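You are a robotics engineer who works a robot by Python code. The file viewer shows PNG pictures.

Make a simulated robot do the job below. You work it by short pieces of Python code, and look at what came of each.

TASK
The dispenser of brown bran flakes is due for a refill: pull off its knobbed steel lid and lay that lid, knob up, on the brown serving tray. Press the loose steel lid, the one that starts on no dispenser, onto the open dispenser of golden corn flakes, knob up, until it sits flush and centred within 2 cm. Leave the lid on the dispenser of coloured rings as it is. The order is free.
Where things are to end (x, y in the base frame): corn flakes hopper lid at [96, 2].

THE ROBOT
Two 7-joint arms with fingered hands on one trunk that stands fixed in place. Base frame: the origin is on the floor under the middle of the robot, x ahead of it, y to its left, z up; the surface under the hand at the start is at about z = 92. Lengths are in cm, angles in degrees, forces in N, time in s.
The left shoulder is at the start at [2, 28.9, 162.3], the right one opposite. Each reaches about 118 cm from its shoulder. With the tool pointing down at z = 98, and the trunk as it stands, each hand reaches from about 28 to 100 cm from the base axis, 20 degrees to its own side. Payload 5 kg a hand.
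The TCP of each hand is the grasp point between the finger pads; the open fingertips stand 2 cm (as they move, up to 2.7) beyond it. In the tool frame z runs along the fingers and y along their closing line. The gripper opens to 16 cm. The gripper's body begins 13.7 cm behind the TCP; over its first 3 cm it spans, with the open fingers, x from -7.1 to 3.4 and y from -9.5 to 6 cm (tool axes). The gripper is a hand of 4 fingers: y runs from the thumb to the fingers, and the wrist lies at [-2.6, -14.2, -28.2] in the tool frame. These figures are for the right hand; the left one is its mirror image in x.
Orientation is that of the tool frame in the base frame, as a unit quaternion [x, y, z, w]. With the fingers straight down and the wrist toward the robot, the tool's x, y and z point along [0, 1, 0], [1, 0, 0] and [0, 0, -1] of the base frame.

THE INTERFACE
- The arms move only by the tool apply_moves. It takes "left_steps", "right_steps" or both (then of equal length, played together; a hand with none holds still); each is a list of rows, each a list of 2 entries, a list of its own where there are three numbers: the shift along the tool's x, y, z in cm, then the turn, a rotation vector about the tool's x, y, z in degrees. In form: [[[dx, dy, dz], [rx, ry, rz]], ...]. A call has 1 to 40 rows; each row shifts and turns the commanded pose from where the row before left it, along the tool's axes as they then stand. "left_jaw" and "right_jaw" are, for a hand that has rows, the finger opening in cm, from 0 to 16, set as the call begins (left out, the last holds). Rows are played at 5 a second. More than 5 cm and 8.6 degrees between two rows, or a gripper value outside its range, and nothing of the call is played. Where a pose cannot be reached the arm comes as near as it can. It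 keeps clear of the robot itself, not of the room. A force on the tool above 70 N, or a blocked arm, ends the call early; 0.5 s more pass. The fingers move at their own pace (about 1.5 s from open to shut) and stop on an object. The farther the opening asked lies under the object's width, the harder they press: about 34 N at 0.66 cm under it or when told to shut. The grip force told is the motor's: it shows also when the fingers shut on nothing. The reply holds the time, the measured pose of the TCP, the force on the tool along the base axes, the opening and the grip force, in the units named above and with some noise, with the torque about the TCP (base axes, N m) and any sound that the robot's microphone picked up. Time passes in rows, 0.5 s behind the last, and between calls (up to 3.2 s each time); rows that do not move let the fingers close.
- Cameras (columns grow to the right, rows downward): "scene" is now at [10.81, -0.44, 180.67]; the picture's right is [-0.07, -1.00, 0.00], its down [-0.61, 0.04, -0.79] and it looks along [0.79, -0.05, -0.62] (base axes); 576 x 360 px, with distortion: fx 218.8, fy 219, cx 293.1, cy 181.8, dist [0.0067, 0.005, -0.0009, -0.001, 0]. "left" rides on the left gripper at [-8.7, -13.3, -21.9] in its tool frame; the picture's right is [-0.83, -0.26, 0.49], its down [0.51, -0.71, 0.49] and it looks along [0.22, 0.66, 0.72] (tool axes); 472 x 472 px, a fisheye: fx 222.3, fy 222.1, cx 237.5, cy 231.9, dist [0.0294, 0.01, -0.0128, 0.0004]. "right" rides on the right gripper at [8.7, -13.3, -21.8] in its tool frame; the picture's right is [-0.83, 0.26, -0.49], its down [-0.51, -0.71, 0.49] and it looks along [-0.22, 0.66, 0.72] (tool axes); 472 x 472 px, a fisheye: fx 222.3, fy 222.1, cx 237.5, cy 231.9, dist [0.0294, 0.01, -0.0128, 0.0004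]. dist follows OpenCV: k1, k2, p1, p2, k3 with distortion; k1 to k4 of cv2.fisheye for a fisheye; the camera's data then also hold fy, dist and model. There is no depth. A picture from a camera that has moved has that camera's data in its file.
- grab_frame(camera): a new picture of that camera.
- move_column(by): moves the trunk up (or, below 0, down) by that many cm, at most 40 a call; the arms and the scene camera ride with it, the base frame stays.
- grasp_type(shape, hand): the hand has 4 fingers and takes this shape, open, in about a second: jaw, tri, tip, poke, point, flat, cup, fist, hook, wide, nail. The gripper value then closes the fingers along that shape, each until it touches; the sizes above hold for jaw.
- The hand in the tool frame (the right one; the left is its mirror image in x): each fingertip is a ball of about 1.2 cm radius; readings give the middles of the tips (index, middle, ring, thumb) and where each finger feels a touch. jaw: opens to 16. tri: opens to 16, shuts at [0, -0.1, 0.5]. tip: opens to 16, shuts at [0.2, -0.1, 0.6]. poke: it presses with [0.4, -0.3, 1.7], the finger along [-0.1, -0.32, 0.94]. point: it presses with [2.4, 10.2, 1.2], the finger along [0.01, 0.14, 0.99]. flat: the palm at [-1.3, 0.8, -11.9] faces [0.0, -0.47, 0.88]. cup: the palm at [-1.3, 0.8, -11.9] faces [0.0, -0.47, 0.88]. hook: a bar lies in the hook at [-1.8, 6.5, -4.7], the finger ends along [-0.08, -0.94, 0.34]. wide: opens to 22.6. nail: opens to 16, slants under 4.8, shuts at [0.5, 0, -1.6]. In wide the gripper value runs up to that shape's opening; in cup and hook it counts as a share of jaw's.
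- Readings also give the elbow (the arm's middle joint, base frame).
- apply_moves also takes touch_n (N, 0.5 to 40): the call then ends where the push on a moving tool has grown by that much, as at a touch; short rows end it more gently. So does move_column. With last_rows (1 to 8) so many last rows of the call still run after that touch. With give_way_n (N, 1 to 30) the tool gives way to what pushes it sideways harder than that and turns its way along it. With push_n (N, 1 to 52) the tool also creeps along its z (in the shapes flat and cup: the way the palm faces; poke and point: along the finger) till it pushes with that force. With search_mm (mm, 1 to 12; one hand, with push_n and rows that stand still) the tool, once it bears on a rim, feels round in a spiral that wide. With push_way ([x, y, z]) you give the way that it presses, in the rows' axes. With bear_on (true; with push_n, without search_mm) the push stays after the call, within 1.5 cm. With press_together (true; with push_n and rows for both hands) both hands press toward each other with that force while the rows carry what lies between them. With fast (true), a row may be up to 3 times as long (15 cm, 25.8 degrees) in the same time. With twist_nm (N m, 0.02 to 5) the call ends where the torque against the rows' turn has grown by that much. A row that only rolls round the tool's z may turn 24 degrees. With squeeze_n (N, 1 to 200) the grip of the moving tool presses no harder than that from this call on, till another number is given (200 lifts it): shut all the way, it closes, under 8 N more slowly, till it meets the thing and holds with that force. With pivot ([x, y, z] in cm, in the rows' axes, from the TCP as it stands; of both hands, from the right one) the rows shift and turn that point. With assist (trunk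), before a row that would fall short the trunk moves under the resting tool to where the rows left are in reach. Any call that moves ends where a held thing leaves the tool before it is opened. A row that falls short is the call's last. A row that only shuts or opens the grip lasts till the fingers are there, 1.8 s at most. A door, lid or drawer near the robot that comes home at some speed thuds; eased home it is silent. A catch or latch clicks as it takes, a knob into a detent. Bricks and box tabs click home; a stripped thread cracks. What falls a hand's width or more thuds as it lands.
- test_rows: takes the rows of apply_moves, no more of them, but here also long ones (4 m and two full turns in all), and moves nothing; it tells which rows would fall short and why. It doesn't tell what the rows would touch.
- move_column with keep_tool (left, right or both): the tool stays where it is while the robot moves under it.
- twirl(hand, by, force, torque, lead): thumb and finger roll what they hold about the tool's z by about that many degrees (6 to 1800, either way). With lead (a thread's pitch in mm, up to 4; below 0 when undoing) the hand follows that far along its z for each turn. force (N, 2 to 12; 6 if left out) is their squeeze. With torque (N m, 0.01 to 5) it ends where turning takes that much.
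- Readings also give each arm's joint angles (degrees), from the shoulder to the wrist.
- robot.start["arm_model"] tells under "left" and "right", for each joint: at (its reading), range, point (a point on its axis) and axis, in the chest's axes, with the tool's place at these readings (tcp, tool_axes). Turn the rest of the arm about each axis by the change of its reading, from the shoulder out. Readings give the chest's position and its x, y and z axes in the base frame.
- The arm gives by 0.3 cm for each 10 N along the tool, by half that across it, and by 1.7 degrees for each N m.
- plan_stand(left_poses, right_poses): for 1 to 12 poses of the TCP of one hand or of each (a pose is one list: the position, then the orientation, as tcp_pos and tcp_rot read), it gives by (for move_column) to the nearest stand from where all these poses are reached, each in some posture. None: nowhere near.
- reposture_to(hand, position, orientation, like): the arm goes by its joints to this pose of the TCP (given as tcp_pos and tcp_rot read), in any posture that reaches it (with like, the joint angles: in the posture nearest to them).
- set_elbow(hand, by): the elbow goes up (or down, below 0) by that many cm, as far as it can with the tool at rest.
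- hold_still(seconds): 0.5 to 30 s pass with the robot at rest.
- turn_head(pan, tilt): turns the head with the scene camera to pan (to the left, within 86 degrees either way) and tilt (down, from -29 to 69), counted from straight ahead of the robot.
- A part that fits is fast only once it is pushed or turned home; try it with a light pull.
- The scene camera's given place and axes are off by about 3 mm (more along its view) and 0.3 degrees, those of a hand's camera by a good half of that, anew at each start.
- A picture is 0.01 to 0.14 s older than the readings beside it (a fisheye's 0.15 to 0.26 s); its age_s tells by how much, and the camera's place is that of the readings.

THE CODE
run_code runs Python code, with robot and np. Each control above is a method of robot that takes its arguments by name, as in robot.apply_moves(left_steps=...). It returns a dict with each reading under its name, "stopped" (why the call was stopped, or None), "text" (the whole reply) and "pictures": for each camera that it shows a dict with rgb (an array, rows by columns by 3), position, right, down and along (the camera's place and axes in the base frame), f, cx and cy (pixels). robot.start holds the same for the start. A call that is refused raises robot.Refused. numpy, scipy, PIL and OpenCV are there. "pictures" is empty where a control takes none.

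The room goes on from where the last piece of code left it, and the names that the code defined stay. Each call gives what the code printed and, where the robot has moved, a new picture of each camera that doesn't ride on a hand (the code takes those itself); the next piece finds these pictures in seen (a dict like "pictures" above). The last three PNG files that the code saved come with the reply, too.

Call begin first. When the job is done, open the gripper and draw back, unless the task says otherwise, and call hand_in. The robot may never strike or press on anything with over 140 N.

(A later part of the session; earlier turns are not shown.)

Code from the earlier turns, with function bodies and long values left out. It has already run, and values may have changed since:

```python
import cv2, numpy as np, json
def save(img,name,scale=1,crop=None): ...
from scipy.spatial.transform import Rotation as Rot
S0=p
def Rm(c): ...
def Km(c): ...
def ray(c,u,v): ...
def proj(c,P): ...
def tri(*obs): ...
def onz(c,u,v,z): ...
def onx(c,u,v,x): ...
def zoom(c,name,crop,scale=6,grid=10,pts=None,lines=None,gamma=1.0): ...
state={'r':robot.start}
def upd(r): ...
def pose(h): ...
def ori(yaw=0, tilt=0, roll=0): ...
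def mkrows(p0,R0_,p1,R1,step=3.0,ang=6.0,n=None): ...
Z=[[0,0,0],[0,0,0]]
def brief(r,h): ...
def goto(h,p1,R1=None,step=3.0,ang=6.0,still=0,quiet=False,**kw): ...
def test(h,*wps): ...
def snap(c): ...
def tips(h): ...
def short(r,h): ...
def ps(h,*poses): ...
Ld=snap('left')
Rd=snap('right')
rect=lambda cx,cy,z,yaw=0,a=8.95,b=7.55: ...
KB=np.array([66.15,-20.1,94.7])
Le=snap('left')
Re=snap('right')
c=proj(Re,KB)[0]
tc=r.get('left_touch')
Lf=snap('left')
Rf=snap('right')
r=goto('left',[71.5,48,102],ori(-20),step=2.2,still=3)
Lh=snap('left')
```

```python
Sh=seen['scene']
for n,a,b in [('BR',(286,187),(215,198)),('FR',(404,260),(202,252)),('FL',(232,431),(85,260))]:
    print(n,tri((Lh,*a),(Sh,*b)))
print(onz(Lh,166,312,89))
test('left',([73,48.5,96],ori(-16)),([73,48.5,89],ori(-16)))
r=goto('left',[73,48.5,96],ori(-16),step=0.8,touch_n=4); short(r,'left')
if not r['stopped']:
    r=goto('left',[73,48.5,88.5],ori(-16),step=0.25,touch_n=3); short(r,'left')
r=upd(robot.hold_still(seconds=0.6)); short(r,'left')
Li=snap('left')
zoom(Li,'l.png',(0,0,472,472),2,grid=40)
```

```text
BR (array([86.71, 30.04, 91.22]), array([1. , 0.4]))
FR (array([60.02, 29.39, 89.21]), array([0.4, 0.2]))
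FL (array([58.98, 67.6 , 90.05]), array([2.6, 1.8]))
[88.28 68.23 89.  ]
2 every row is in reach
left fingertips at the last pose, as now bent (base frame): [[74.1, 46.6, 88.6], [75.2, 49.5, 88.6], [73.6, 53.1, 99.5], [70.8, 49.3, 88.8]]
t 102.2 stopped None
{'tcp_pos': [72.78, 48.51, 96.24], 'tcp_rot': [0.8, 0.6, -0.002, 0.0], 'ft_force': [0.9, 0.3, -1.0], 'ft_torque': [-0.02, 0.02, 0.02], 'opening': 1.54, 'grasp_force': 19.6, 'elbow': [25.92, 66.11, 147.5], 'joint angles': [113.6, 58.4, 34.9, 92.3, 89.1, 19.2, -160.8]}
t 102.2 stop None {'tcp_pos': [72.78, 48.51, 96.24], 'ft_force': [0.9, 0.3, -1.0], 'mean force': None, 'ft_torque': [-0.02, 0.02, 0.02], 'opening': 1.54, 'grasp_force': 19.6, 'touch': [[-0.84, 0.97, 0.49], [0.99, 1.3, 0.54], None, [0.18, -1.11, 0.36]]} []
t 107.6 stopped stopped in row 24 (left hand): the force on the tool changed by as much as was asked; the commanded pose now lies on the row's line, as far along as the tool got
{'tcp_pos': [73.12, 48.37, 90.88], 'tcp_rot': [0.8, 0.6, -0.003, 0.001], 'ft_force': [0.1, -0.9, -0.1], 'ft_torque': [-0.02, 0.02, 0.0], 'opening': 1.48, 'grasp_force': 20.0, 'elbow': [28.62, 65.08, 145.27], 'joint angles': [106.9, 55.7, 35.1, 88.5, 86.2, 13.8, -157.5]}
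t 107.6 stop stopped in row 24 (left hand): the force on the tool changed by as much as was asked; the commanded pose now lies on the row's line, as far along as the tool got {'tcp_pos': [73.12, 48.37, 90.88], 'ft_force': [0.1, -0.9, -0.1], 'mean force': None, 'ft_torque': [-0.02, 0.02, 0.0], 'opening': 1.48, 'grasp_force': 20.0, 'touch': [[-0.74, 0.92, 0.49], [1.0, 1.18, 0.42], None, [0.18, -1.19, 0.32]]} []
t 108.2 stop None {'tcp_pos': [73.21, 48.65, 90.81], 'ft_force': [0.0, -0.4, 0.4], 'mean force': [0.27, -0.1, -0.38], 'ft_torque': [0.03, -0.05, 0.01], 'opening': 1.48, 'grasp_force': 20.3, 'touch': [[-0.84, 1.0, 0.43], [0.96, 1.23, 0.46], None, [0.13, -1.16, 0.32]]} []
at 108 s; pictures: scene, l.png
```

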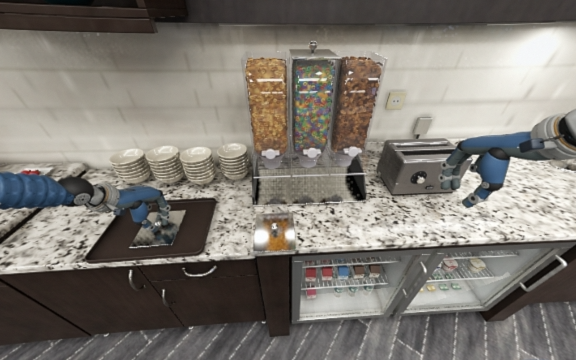

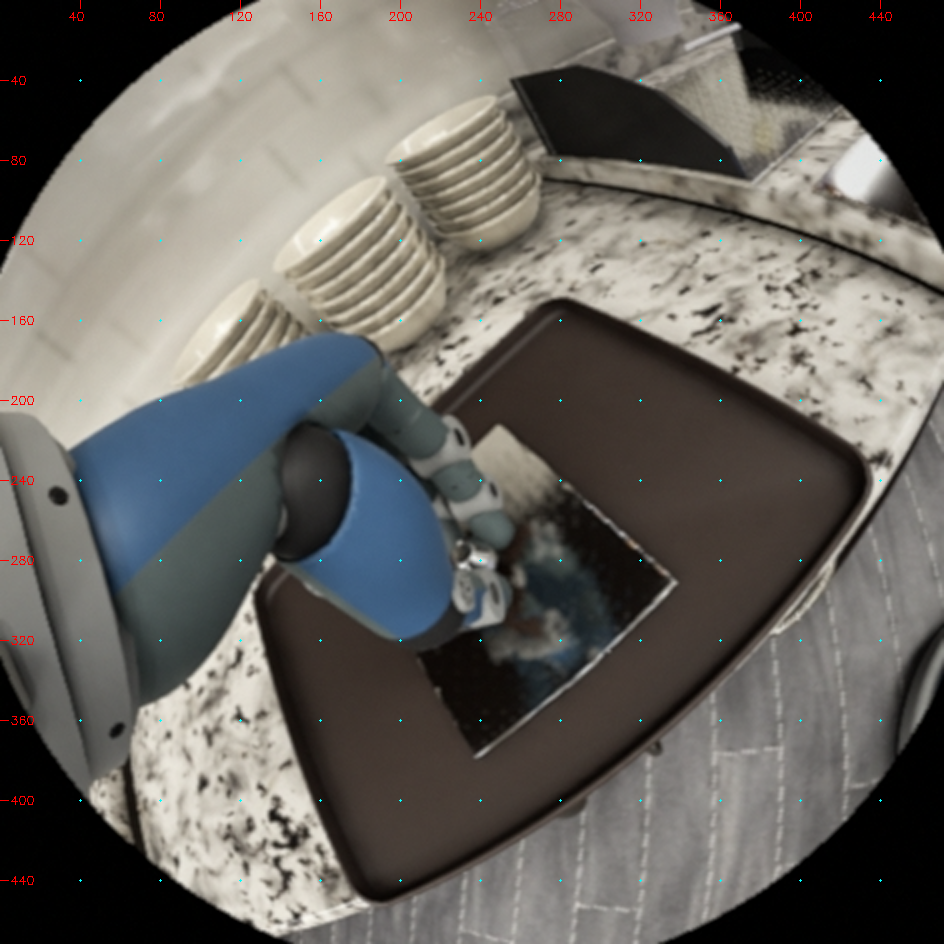

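```python
r=upd(robot.apply_moves(left_steps=[[[0,0,0.1],[0,0,0]]]+[Z]*2)); short(r,'left')
r=upd(robot.apply_moves(left_steps=[Z]*6,left_jaw=5.5)); short(r,'left')
r=goto('left',[72,47,100],ori(-12),step=1.5,quiet=True); short(r,'left')
r=goto('left',[66,36,108],ori(-10),step=3,still=1); 
Lj=snap('left')
zoom(Lj,'l.png',(0,0,472,472),2,grid=40)
AM=robot.start['arm_model']
def fk(h,q):
    m=AM[h]; R_=Rot.identity(); t=np.zeros(3); pts=[]
    for i in range(7):
        a=np.array(m['axis'][i]); a/=np.linalg.norm(a); p_=np.array(m['point'][i])
        pts.append(R_.apply(p_)+t)
        Ri=Rot.from_rotvec(a*np.radians(q[i]-m['at'][i]))
        t=t+R_.apply(p_-Ri.apply(p_)); R_=R_*Ri
    return R_.apply(m['tcp'])+t, R_*Rot.from_matrix(np.array(m['tool_axes']).T), np.array(pts)
from scipy.optimize import least_squares
def ik(h,P,Rt_,chest,q0,w=0.0):
    rg=np.array(AM[h]['range']); Rc=Rot.from_euler('y',-0.4,degrees=True)
    def f(q):
        p_,R_,_=fk(h,q)
        return np.r_[Rc.apply(p_)+chest-P, np.degrees(((Rc*R_).inv()*Rt_).as_rotvec())*0.5, w*(q-q0)]
    s=least_squares(f,np.clip(q0,rg[:,0]+3,rg[:,1]-3),bounds=(rg[:,0]+2,rg[:,1]-2))
    return s.x.round(1),round(float(np.linalg.norm(s.fun[:6])),2)
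for cz in (162.2,168.2):
  for yaw in (0,-15,-30):
    for tilt in (0,5,10):
        print(cz,yaw,tilt,[ik('left',np.array([96,2,z]),ori(yaw,tilt),np.array([1.1,0,cz]),np.array([120,10,50,40,60,60,-60.]),0.001) for z in (149.5,153)])
```

```text
t 109.1 stop None {'tcp_pos': [73.22, 48.43, 90.81], 'ft_force': [0.3, 0.5, 2.1], 'mean force': [-0.73, 0.39, 1.45], 'ft_torque': [-0.06, -0.03, 0.0], 'opening': 1.48, 'grasp_force': 19.8, 'touch': [[-0.79, 0.89, 0.51], [0.93, 1.22, 0.5], None, [0.26, -1.23, 0.29]]} []
t 111.5 stop None {'tcp_pos': [73.21, 48.47, 90.63], 'ft_force': [1.1, 0.1, 0.1], 'mean force': [0.11, -0.16, 0.27], 'ft_torque': [-0.01, 0.02, 0.0], 'opening': 5.6, 'grasp_force': 0.1, 'touch': None} []
t 113.5 stop None {'tcp_pos': [71.83, 47.2, 100.11], 'ft_force': [0.1, -0.4, -0.6], 'mean force': None, 'ft_torque': [-0.05, -0.01, -0.04], 'opening': 5.6, 'grasp_force': 0.0, 'touch': None} []
t 115.3 stopped None
{'tcp_pos': [66.08, 35.84, 108.22], 'tcp_rot': [0.765, 0.644, -0.003, -0.001], 'ft_force': [0.8, -0.1, 0.4], 'ft_torque': [0.01, 0.03, 0.0], 'opening': 5.6, 'grasp_force': 0.1, 'elbow': [23.34, 66.16, 153.42], 'joint angles': [128.0, 58.9, 37.5, 116.3, 65.2, 39.6, -121.5]}
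162.2 0 0 [(array([ 104.1,   -2.1,   75.2,   31.2,   89.8,   64. , -143.7]), 0.0), (array([ 105.4,   -4.5,   77.2,   25.6,   90.6,   66.5, -147.7]), 0.0)]
162.2 0 5 [(array([ 107. ,    3. ,   70. ,   44.6,   86.5,   58.3, -133.1]), 0.0), (array([ 108.3,    2. ,   72. ,   41.6,   87.7,   60.8, -136.1]), 0.0)]
162.2 0 10 [(array([ 110. ,    5.7,   64.7,   53.9,   82.3,   53. , -123.2]), 0.0), (array([ 111.2,    5.3,   66.9,   51.7,   83.8,   55.3, -126.5]), 0.0)]
162.2 -15 0 [(array([ 102.2,    0.3,   81.5,   30.1,   93.8,   61.3, -163.3]), 0.0), (array([ 103.7,   -2.4,   83.4,   24. ,   94.7,   64.1, -167.1]), 0.0)]
162.2 -15 5 [(array([ 104.2,    6.7,   76.9,   44.4,   90.9,   54.2, -153.3]), 0.0), (array([ 105.7,    5.5,   78.8,   41.3,   92. ,   56.9, -155.9]), 0.0)]
162.2 -15 10 [(array([ 106.7,   10.6,   71.7,   54.1,   87.3,   47.2, -144.2]), 0.0), (array([ 107.9,   10. ,   74.1,   51.9,   88.6,   50. , -147. ]), 0.0)]
162.2 -30 0 [(array([ 100.1,    8. ,   88.2,   42.9,   90. ,   58.3, -170. ]), 2.83), (array([ 102. ,    7.7,   89.4,   42.1,   90. ,   60.3, -170. ]), 3.22)]
162.2 -30 5 [(array([  99.7,   10.5,   88. ,   46.4,   90. ,   54. , -170. ]), 1.54), (array([ 101.5,   10.1,   89.3,   45.5,   90. ,   56.2, -170. ]), 1.9)]
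162.2 -30 10 [(array([  99.2,   13.2,   87.6,   50.1,   90. ,   49.3, -170. ]), 0.36), (array([ 101. ,   12.7,   89. ,   49.2,   90. ,   51.6, -170. ]), 0.68)]
168.2 0 0 [(array([ 101.5,   -0. ,   72.2,   36.7,   88.2,   59.9, -138.9]), 0.0), (array([ 103.1,   -1. ,   73.9,   33.9,   89.1,   62.3, -141.5]), 0.0)]
168.2 0 5 [(array([ 104.5,    3.8,   66.7,   48. ,   84.5,   54.3, -128.4]), 0.0), (array([ 106. ,    3.5,   68.6,   46.3,   85.7,   56.6, -131. ]), 0.0)]
168.2 0 10 [(array([ 107.6,    5.8,   60.8,   56.4,   79.6,   49. , -117.9]), 0.0), (array([ 109. ,    5.8,   63.1,   55.1,   81.2,   51.3, -120.9]), 0.0)]
168.2 -15 0 [(array([  99.3,    2.7,   78.7,   35.8,   92.3,   56.8, -159.1]), 0.0), (array([ 101. ,    1.5,   80.3,   32.9,   93.1,   59.4, -161.3]), 0.0)]
168.2 -15 5 [(array([ 101.6,    7.8,   73.6,   47.8,   89. ,   49.7, -149.5]), 0.0), (array([ 103.1,    7.3,   75.5,   46.1,   90.1,   52.3, -151.6]), 0.0)]
168.2 -15 10 [(array([ 104.4,   10.9,   67.5,   56.5,   84.8,   42.4, -139.6]), 0.0), (array([ 105.7,   10.8,   70. ,   55.3,   86.3,   45.2, -142.3]), 0.0)]
168.2 -30 0 [(array([  96.9,    8.3,   85.9,   43.7,   90. ,   54.6, -170. ]), 2.32), (array([  98.8,    8.2,   87.2,   43.3,   90. ,   56.8, -170. ]), 2.59)]
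168.2 -30 5 [(array([  96.5,   10.9,   85.5,   47.2,   90. ,   50.1, -170. ]), 1.08), (array([  98.4,   10.7,   87. ,   46.8,   90. ,   52.4, -170. ]), 1.32)]
168.2 -30 10 [(array([  97.5,   13.5,   81.4,   51.2,   93. ,   43.4, -169.7]), 0.0), (array([  97.9,   13.4,   86.5,   50.5,   90.1,   47.5, -170. ]), 0.16)]
at 115 s; pictures: scene, l.png
```

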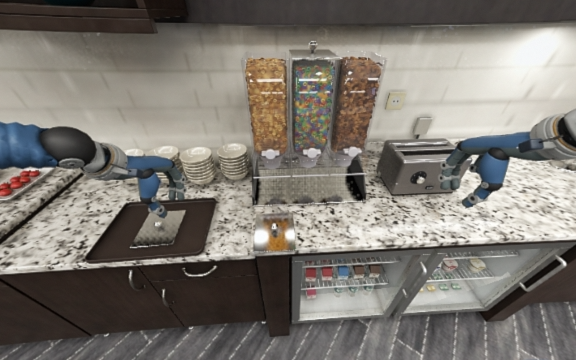

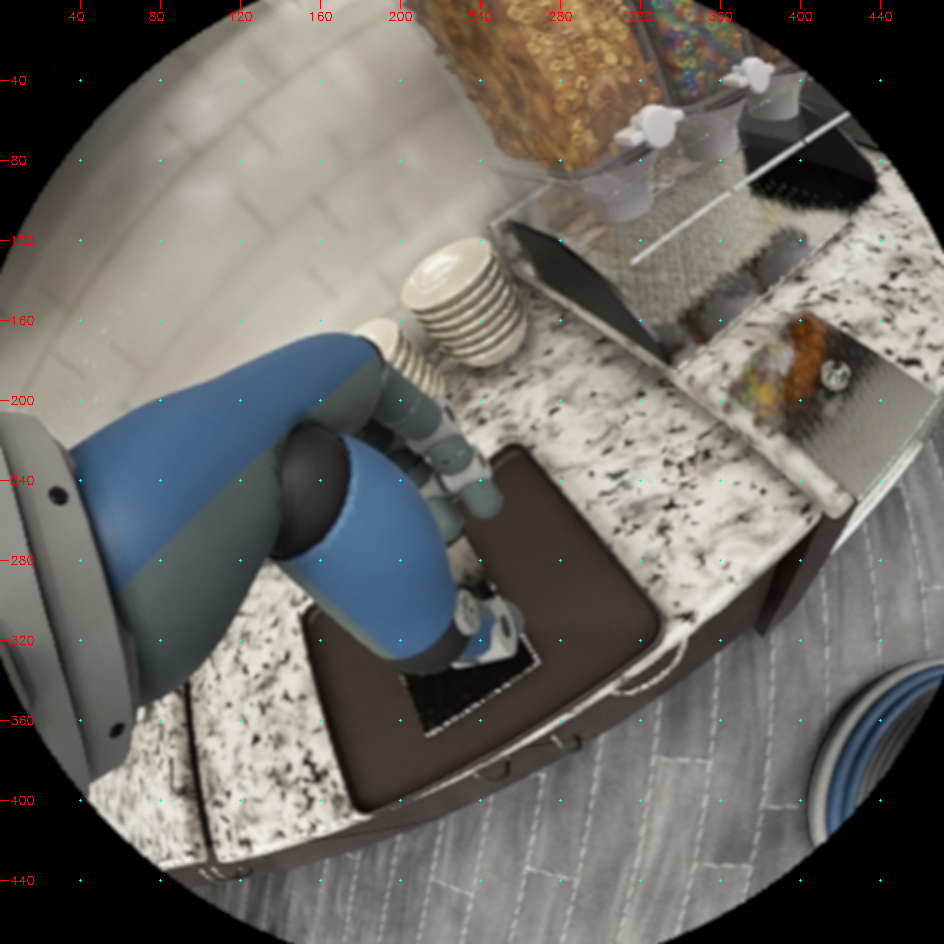

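```python
Sj=seen['scene']
def ony(c,u,v,y):
    o,d=ray(c,u,v); return (o+d*(y-o[1])/d[1]).round(2)
print(ony(Sj,157,31,31),ony(Sj,187,22,31),ony(Sj,150,3,31))
zoom(Sj,'s.png',(0,0,260,70),4,grid=20,gamma=0.5)
zoom(S0,'s0.png',(0,0,260,150),4,grid=20,gamma=0.5)
for yaw in (5,0,-8):
    print(yaw,[(t_,ps('left',([96,2,149.5],ori(yaw,t_)),([96,2,152.5],ori(yaw,t_)))) for t_ in (2,4,6,8,10)])
```

```text
[ 84.23  31.   153.94] [110.78  31.   154.96] [ 85.45  31.   159.63]
5 [(2, 'by: None'), (4, 'by: None'), (6, 'by: None'), (8, 'by: None'), (10, 'by: 20.0')]
0 [(2, 'by: None'), (4, 'by: None'), (6, 'by: None'), (8, 'by: 20.0'), (10, 'by: 20.0')]
-8 [(2, 'by: None'), (4, 'by: None'), (6, 'by: None'), (8, 'by: 20.0'), (10, 'by: 20.0')]
at 115 s; pictures: scene, s.png, s0.png
```

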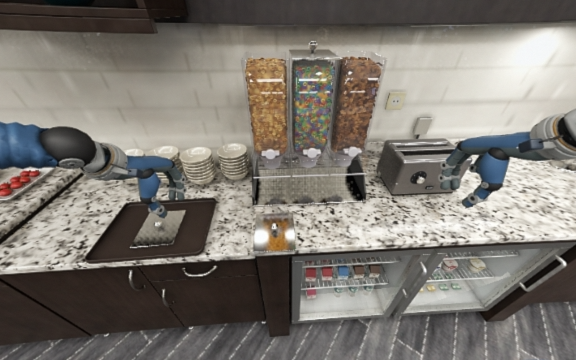

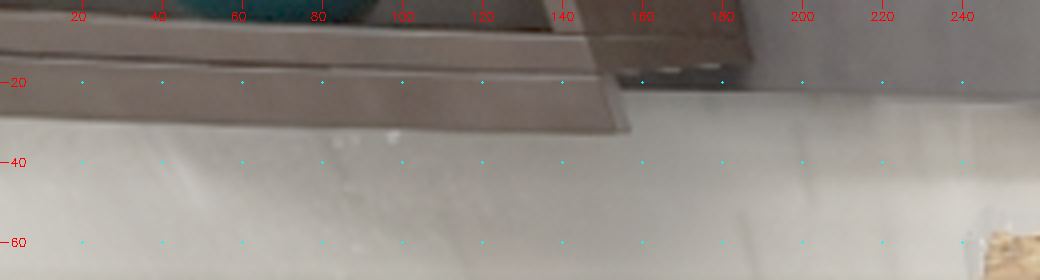

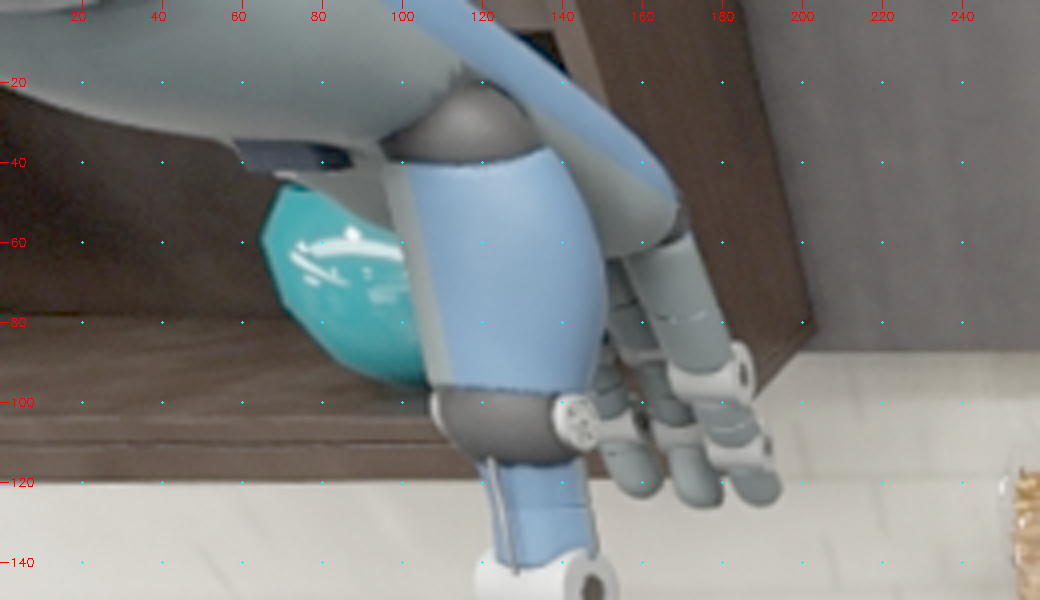

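```python
G=ori(-5,10)
test('left',([63,4,104],G),([65.4,2.4,95],G),([64,2,110],G))
r=goto('left',[62.5,4.5,103],G,step=3,still=3,left_jaw=4.8)
Lk=snap('left'); Rk=snap('right')
KL=np.array([65.55,2.38,94.7])
c=proj(Lk,KL)[0]; print(c)
zoom(Lk,'l.png',(c[0]-80,c[1]-80,c[0]+100,c[1]+100),6,pts=[KL],lines=[rect(65.55,2.4,92.3)])
c=proj(Rk,KL)[0]; print(c)
zoom(Rk,'r.png',(c[0]-50,c[1]-50,c[0]+70,c[1]+60),8,pts=[KL],lines=[rect(65.55,2.4,92.3)])
```

```text
9 every row is in reach
left fingertips at the last pose, as now bent (base frame): [[67.9, 0.1, 109.8], [68.0, 3.2, 109.8], [61.8, 6.7, 118.0], [59.9, 2.4, 108.4]]
t 118.9 stopped None
{'tcp_pos': [62.35, 4.51, 102.91], 'tcp_rot': [0.735, 0.672, 0.059, 0.066], 'ft_force': [-0.9, 0.1, -0.2], 'ft_torque': [-0.05, 0.02, 0.0], 'opening': 4.74, 'grasp_force': 0.1, 'elbow': [42.92, 45.25, 149.0], 'joint angles': [105.1, 24.9, 56.6, 123.5, 35.5, 70.5, -66.7]}
[272.74696574 282.17091981]
[ 24.46303344 161.88011456]
at 119 s; pictures: scene, l.png, r.png
```

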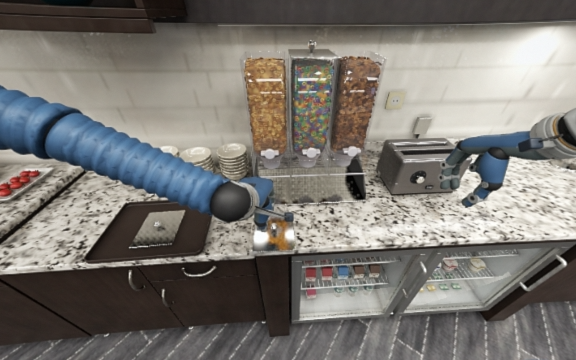

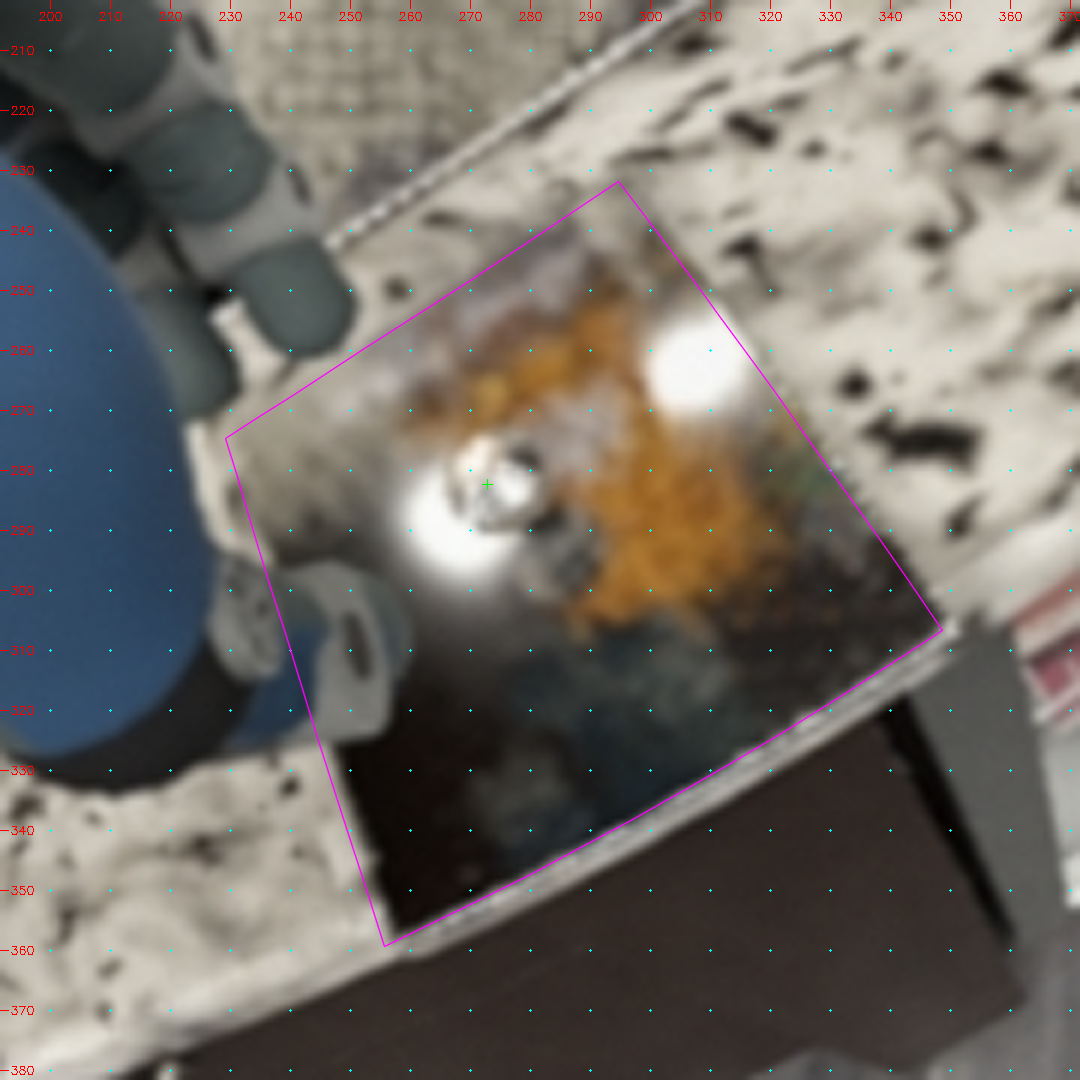

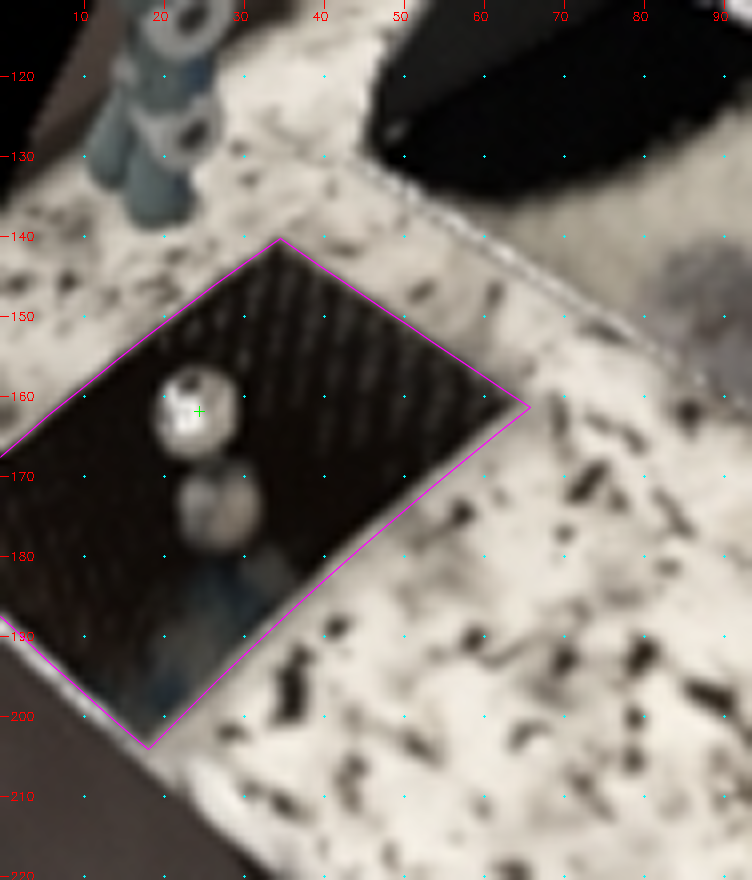

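```python
print(onz(Lk,274,282.3,94.65),tri((Lk,274,282.3),(Rk,24.2,162.2)))
KL=np.array([65.45,2.27,94.65])
r=goto('left',[65.25,2.28,99],G,step=2,still=2,quiet=True); short(r,'left')
Ll=snap('left')
r=goto('left',[65.28,2.28,95.15],G,step=0.7,still=3,touch_n=2.5,quiet=True); short(r,'left')
Lm=snap('left'); Rm_=snap('right')
c=proj(Lm,KL)[0]; print(c); print(tips('left').round(2))
zoom(Lm,'l.png',(c[0]-50,c[1]-50,c[0]+50,c[1]+50),9,pts=np.vstack([KL,tips('left')[[0,1,3]]]))
c=proj(Rm_,KL)[0]
zoom(Rm_,'r.png',(c[0]-50,c[1]-50,c[0]+50,c[1]+50),9,pts=np.vstack([KL,tips('left')[[0,1,3]]]))
```

```text
[65.44  2.22 94.65] (array([65.33,  2.2 , 94.83]), array([0.2, 0.1]))
t 120.2 stop None {'tcp_pos': [65.15, 2.43, 98.6], 'ft_force': [0.5, 0.9, -0.2], 'mean force': [0.68, -0.69, -0.59], 'ft_torque': [0.0, 0.01, 0.03], 'opening': 4.74, 'grasp_force': 0.1, 'touch': None} []
t 122.5 stop stopped in row 7 (left hand): the force on the tool changed by as much as was asked; the commanded pose now lies on the row's line, as far along as the tool got {'tcp_pos': [65.7, 2.12, 95.44], 'ft_force': [-0.1, 0.2, 0.0], 'mean force': [-0.35, -0.21, 1.62], 'ft_torque': [0.0, -0.01, -0.02], 'opening': 4.94, 'grasp_force': 0.1, 'touch': None} []
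[238.92927972 282.8235192 ]
[[ 69.21   0.29  95.5 ]
 [ 69.39   3.35  95.56]
 [ 63.54   6.82 103.93]
 [ 62.04   2.4   94.41]]
at 122 s; pictures: scene, l.png, r.png
```

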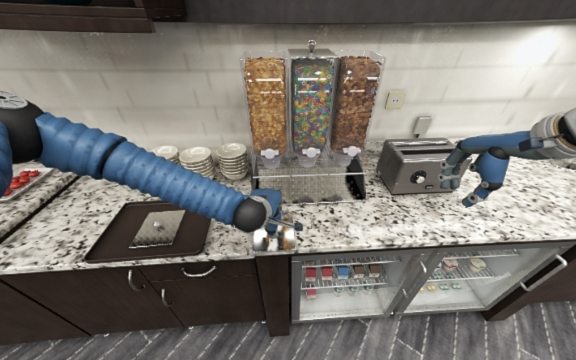

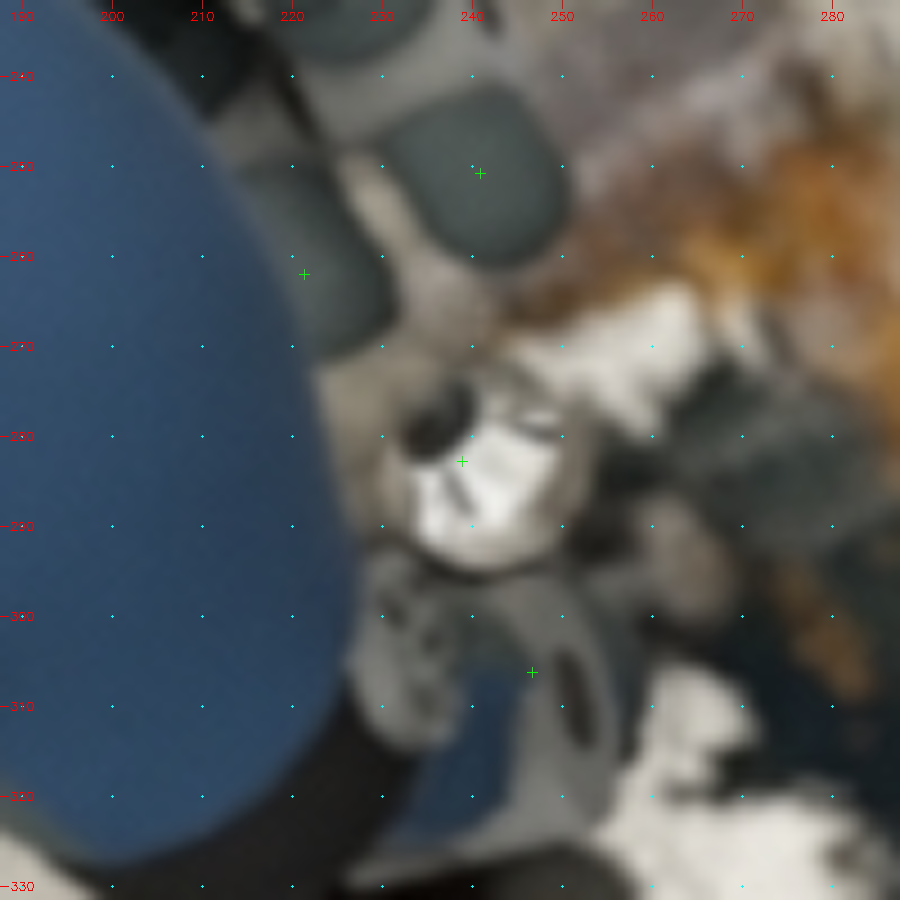

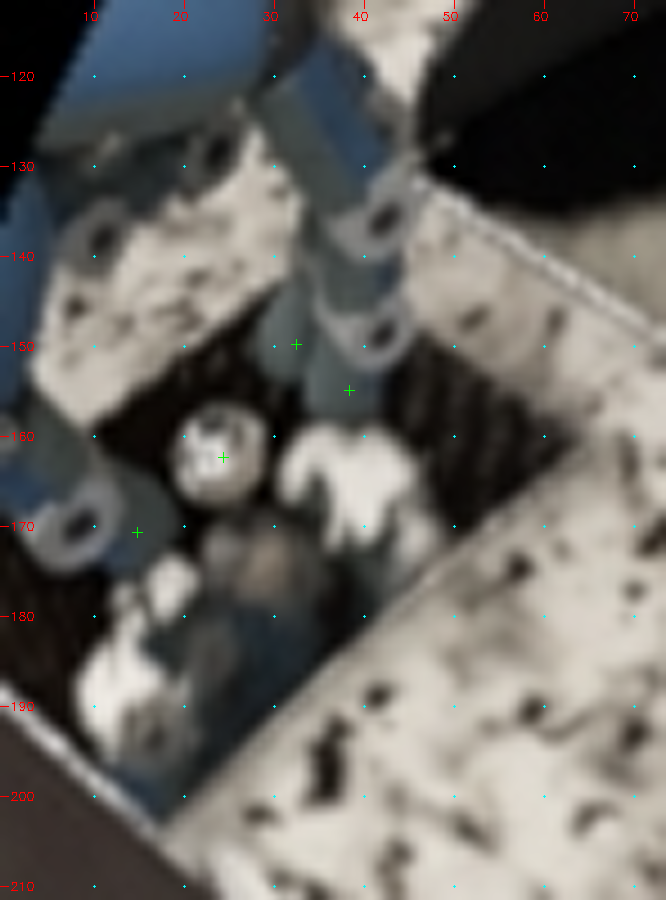

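```python
print(state['r']['left_fingertips'], onz(Lm,241.5,283.5,94.65), tri((Lm,241.5,283.5),(Rm_,24.2,162.2)))
r=goto('left',[65.25,2.15,95.6],G,step=0.3,still=3,quiet=True); short(r,'left')
r=upd(robot.apply_moves(left_steps=[Z]*4,left_jaw=3.4)); short(r,'left'); print(r['left_fingertips']); print(tips('left').round(2))
Ln=snap('left'); Rn=snap('right')
c=proj(Ln,KL)[0]
zoom(Ln,'l.png',(c[0]-50,c[1]-50,c[0]+50,c[1]+50),9,pts=np.vstack([KL,tips('left')[[0,1,3]]]))
c=proj(Rn,KL)[0]
zoom(Rn,'r.png',(c[0]-50,c[1]-50,c[0]+50,c[1]+50),9,pts=np.vstack([KL,tips('left')[[0,1,3]]]))
```

```text
[[-1.52, 3.61, 0.57], [1.54, 3.54, 0.5], [4.51, -1.06, -8.8], [-0.04, -3.79, 0.38]] [65.14  1.99 94.65] (array([65.22,  2.03, 94.78]), array([1.3, 0.6]))
t 123.5 stop None {'tcp_pos': [65.22, 2.18, 95.47], 'ft_force': [0.3, 0.1, -0.5], 'mean force': [0.0, -0.09, -0.16], 'ft_torque': [-0.01, -0.02, 0.03], 'opening': 4.94, 'grasp_force': 0.1, 'touch': None} []
t 125.1 stop None {'tcp_pos': [65.21, 2.17, 95.47], 'ft_force': [0.5, -0.1, -1.0], 'mean force': [0.03, -0.12, -0.08], 'ft_torque': [0.0, -0.01, -0.02], 'opening': 3.25, 'grasp_force': 0.2, 'touch': None} []
[[-1.53, 2.88, 0.68], [1.5, 2.88, 0.53], [4.51, -1.06, -8.8], [0.0, -3.15, 0.56]]
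[[ 68.02   0.39  95.3 ]
 [ 68.26   3.41  95.45]
 [ 63.05   6.88 103.96]
 [ 62.22   2.43  94.37]]
at 125 s; pictures: scene, l.png, r.png
```

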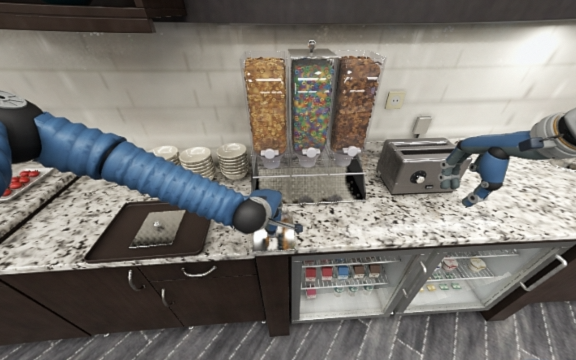

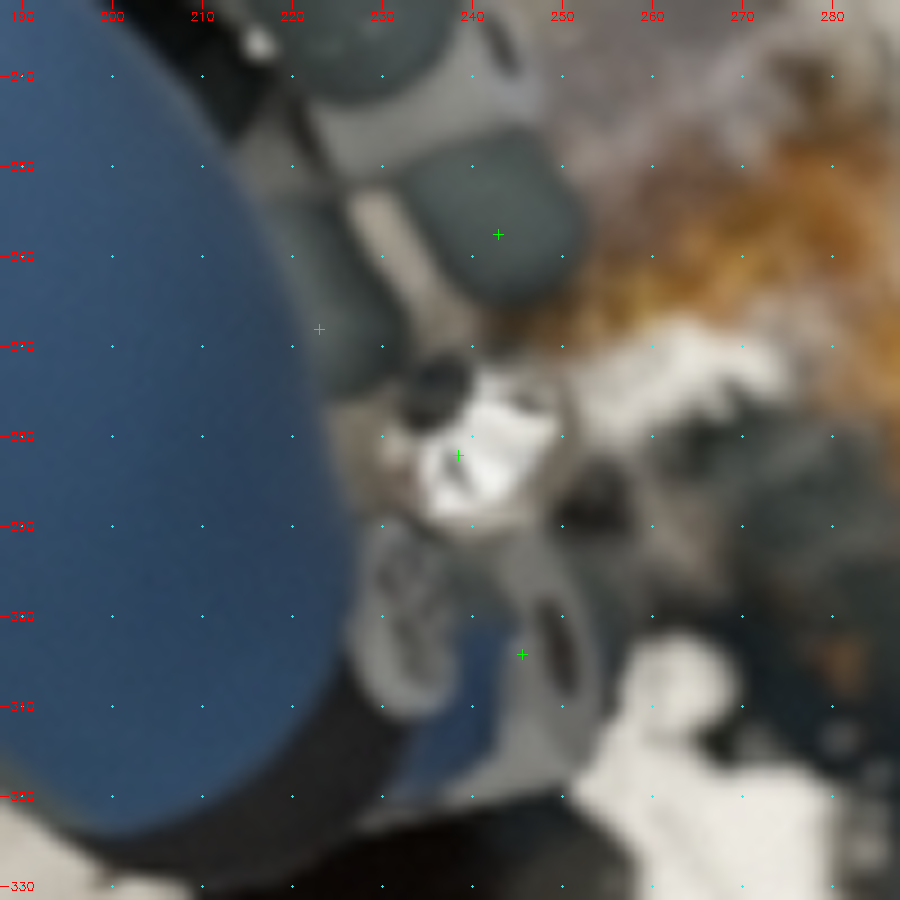

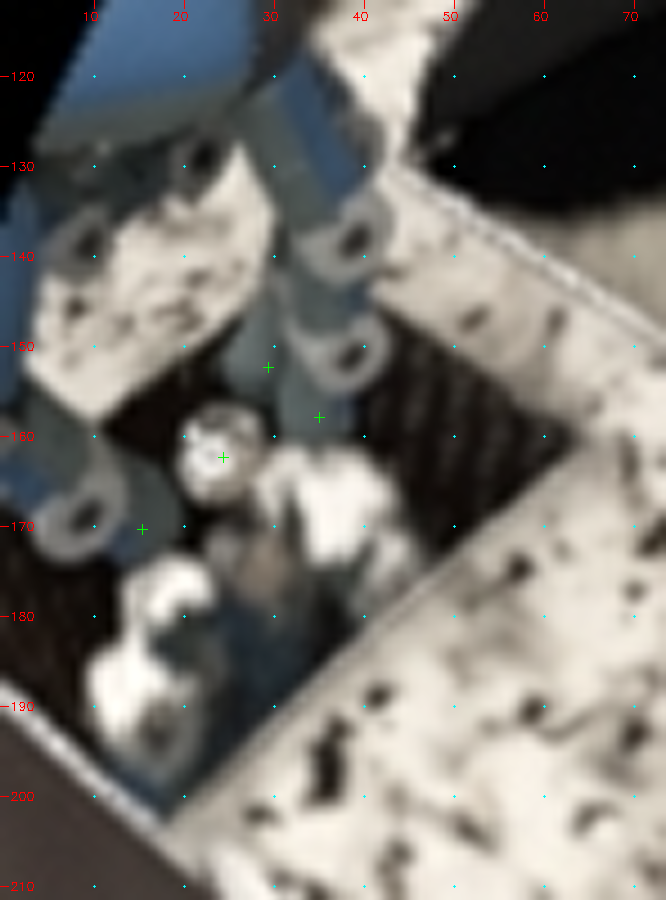

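```python
r=upd(robot.apply_moves(left_steps=mkrows([0,0,0],G,[0.03,-0.03,-0.25],G,n=2)+[Z]*3)); short(r,'left'); print(r['left_fingertips'])
r=upd(robot.apply_moves(left_steps=[Z]*12,left_jaw=0,squeeze_n=20)); short(r,'left'); print(r['left_fingertips'])
Lo=snap('left'); Ro=snap('right')
zoom(Lo,'l.png',(140,170,380,400),4,grid=20,lines=[rect(65.45,2.27,92.3)])
c=proj(Ro,KL)[0]
zoom(Ro,'r.png',(c[0]-50,c[1]-50,c[0]+50,c[1]+50),9,pts=np.vstack([KL,tips('left')[[0,1,3]]]))
```

```text
t 126.2 stop None {'tcp_pos': [65.16, 2.17, 95.45], 'ft_force': [-0.5, -0.3, 0.8], 'mean force': [0.01, 0.35, 0.09], 'ft_torque': [0.0, 0.01, 0.0], 'opening': 3.34, 'grasp_force': 0.1, 'touch': None} []
[[-1.53, 2.88, 0.68], [1.5, 2.88, 0.53], [4.51, -1.06, -8.8], [0.0, -3.08, 0.36]]
t 129.2 stop None {'tcp_pos': [65.16, 2.17, 95.43], 'ft_force': [-0.6, 0.3, 0.0], 'mean force': [-0.07, 0.01, -0.05], 'ft_torque': [0.02, 0.06, 0.04], 'opening': 1.58, 'grasp_force': 19.7, 'touch': [[-0.97, 1.27, 0.43], [0.86, 1.07, 0.37], None, [-0.14, -1.23, 0.51]]} []
[[-1.58, 1.99, 0.56], [1.66, 1.67, 0.62], [4.51, -0.61, -10.34], [0.0, -2.33, 0.42]]
at 129 s; pictures: scene, l.png, r.png
```

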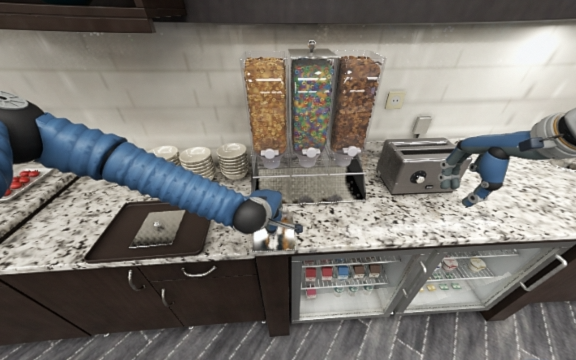

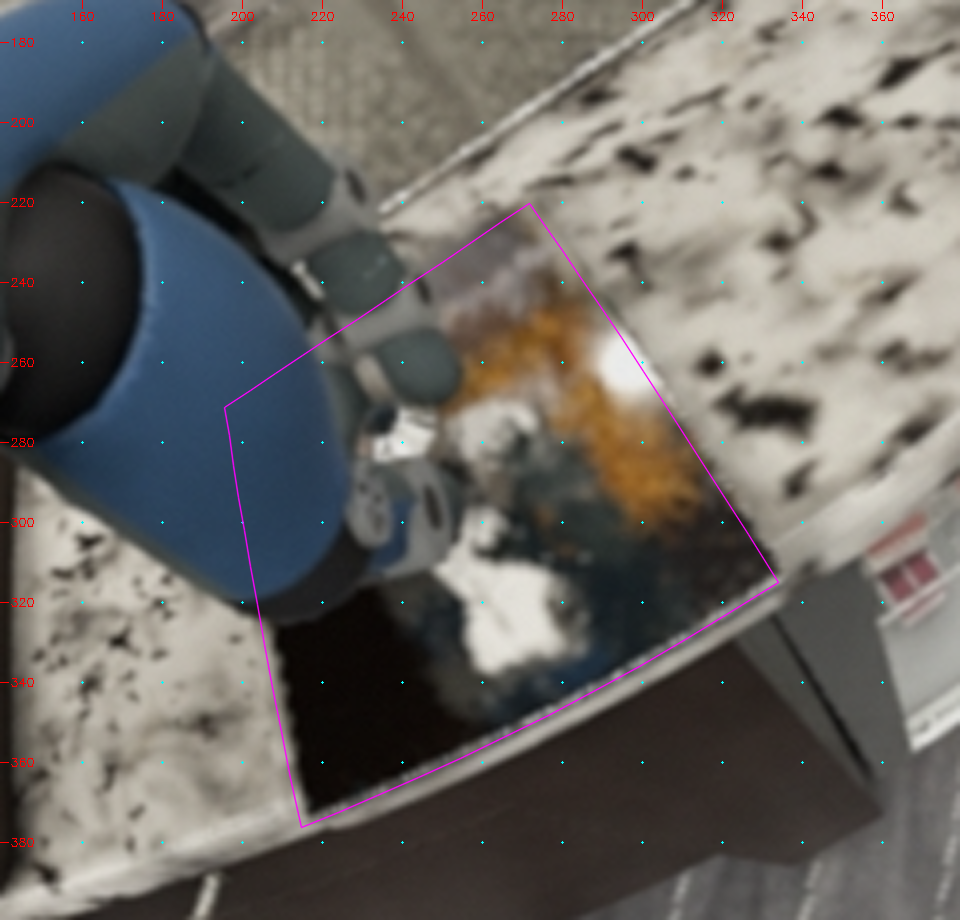

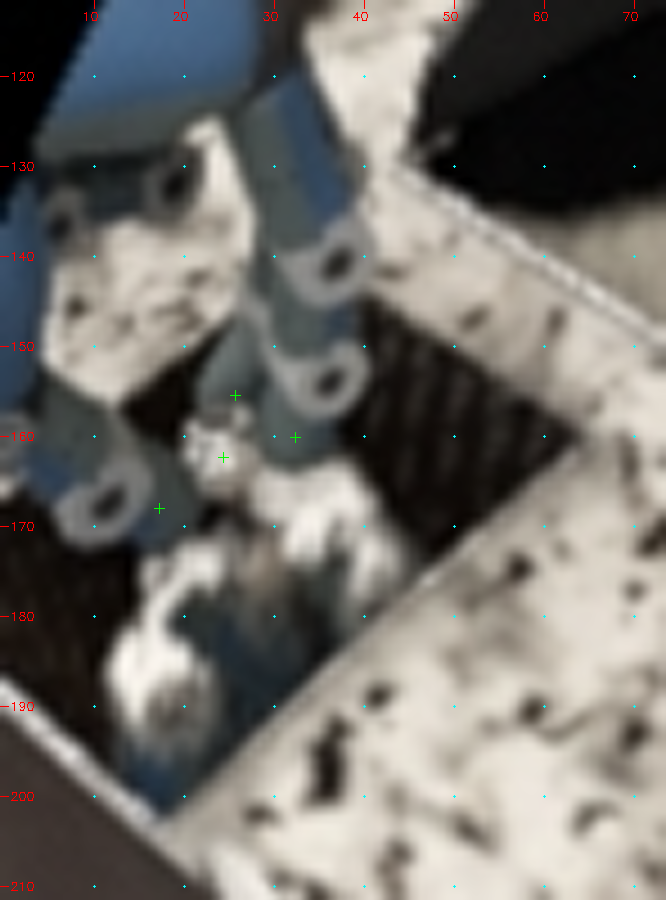

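```python
pG,RG=pose('left'); print(pG,RG.as_quat())
r=goto('left',pG+[0,0,2],G,step=0.4,still=3,quiet=True); short(r,'left')
Lp=snap('left')
zoom(Lp,'l0.png',(140,170,380,400),4,grid=20,lines=[rect(*(np.array([65.45,2.27,92.3])+pose('left')[0]-pG))])
if r.get('left_touch') and sum(t is not None for t in r['left_touch'])>=3:
    r=goto('left',[66,2.3,112],G,step=1.5,still=3); short(r,'left')
Lq=snap('left'); Rq=snap('right')
C=np.array([65.45,2.27,92.3])+pose('left')[0]-pG
zoom(Lq,'l.png',(140,170,380,400),4,grid=20,lines=[rect(*C)])
c=proj(Rq,C)[0]
zoom(Rq,'r.png',(c[0]-50,c[1]-60,c[0]+70,c[1]+60),8,lines=[rect(*C)])
```

```text
[65.16  2.17 95.43] [0.73482109 0.67283618 0.05798588 0.06298467]
t 130.9 stop None {'tcp_pos': [65.21, 2.11, 97.08], 'ft_force': [-0.5, 0.4, -1.4], 'mean force': [-0.21, 0.05, -1.75], 'ft_torque': [0.0, -0.01, 0.05], 'opening': 1.58, 'grasp_force': 19.7, 'touch': [[-0.87, 1.27, 0.4], [0.75, 1.12, 0.45], None, [-0.08, -1.18, 0.53]]} []
t 133.9 stopped None
{'tcp_pos': [65.82, 2.42, 112.1], 'tcp_rot': [0.734, 0.673, 0.061, 0.065], 'ft_force': [-0.4, 0.7, -2.2], 'ft_torque': [-0.06, 0.02, 0.02], 'opening': 1.5, 'grasp_force': 20.4, 'elbow': [41.27, 44.5, 155.12], 'joint angles': [112.7, 24.1, 61.9, 119.5, 48.1, 68.2, -74.8]}
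t 133.9 stop None {'tcp_pos': [65.82, 2.42, 112.1], 'ft_force': [-0.4, 0.7, -2.2], 'mean force': [-0.18, 0.11, -1.11], 'ft_torque': [-0.06, 0.02, 0.02], 'opening': 1.5, 'grasp_force': 20.4, 'touch': [[-1.0, 1.35, 0.42], [0.75, 1.13, 0.31], None, [-0.13, -1.14, 0.49]]} []
at 134 s; pictures: scene, l0.png, l.png, r.png
```

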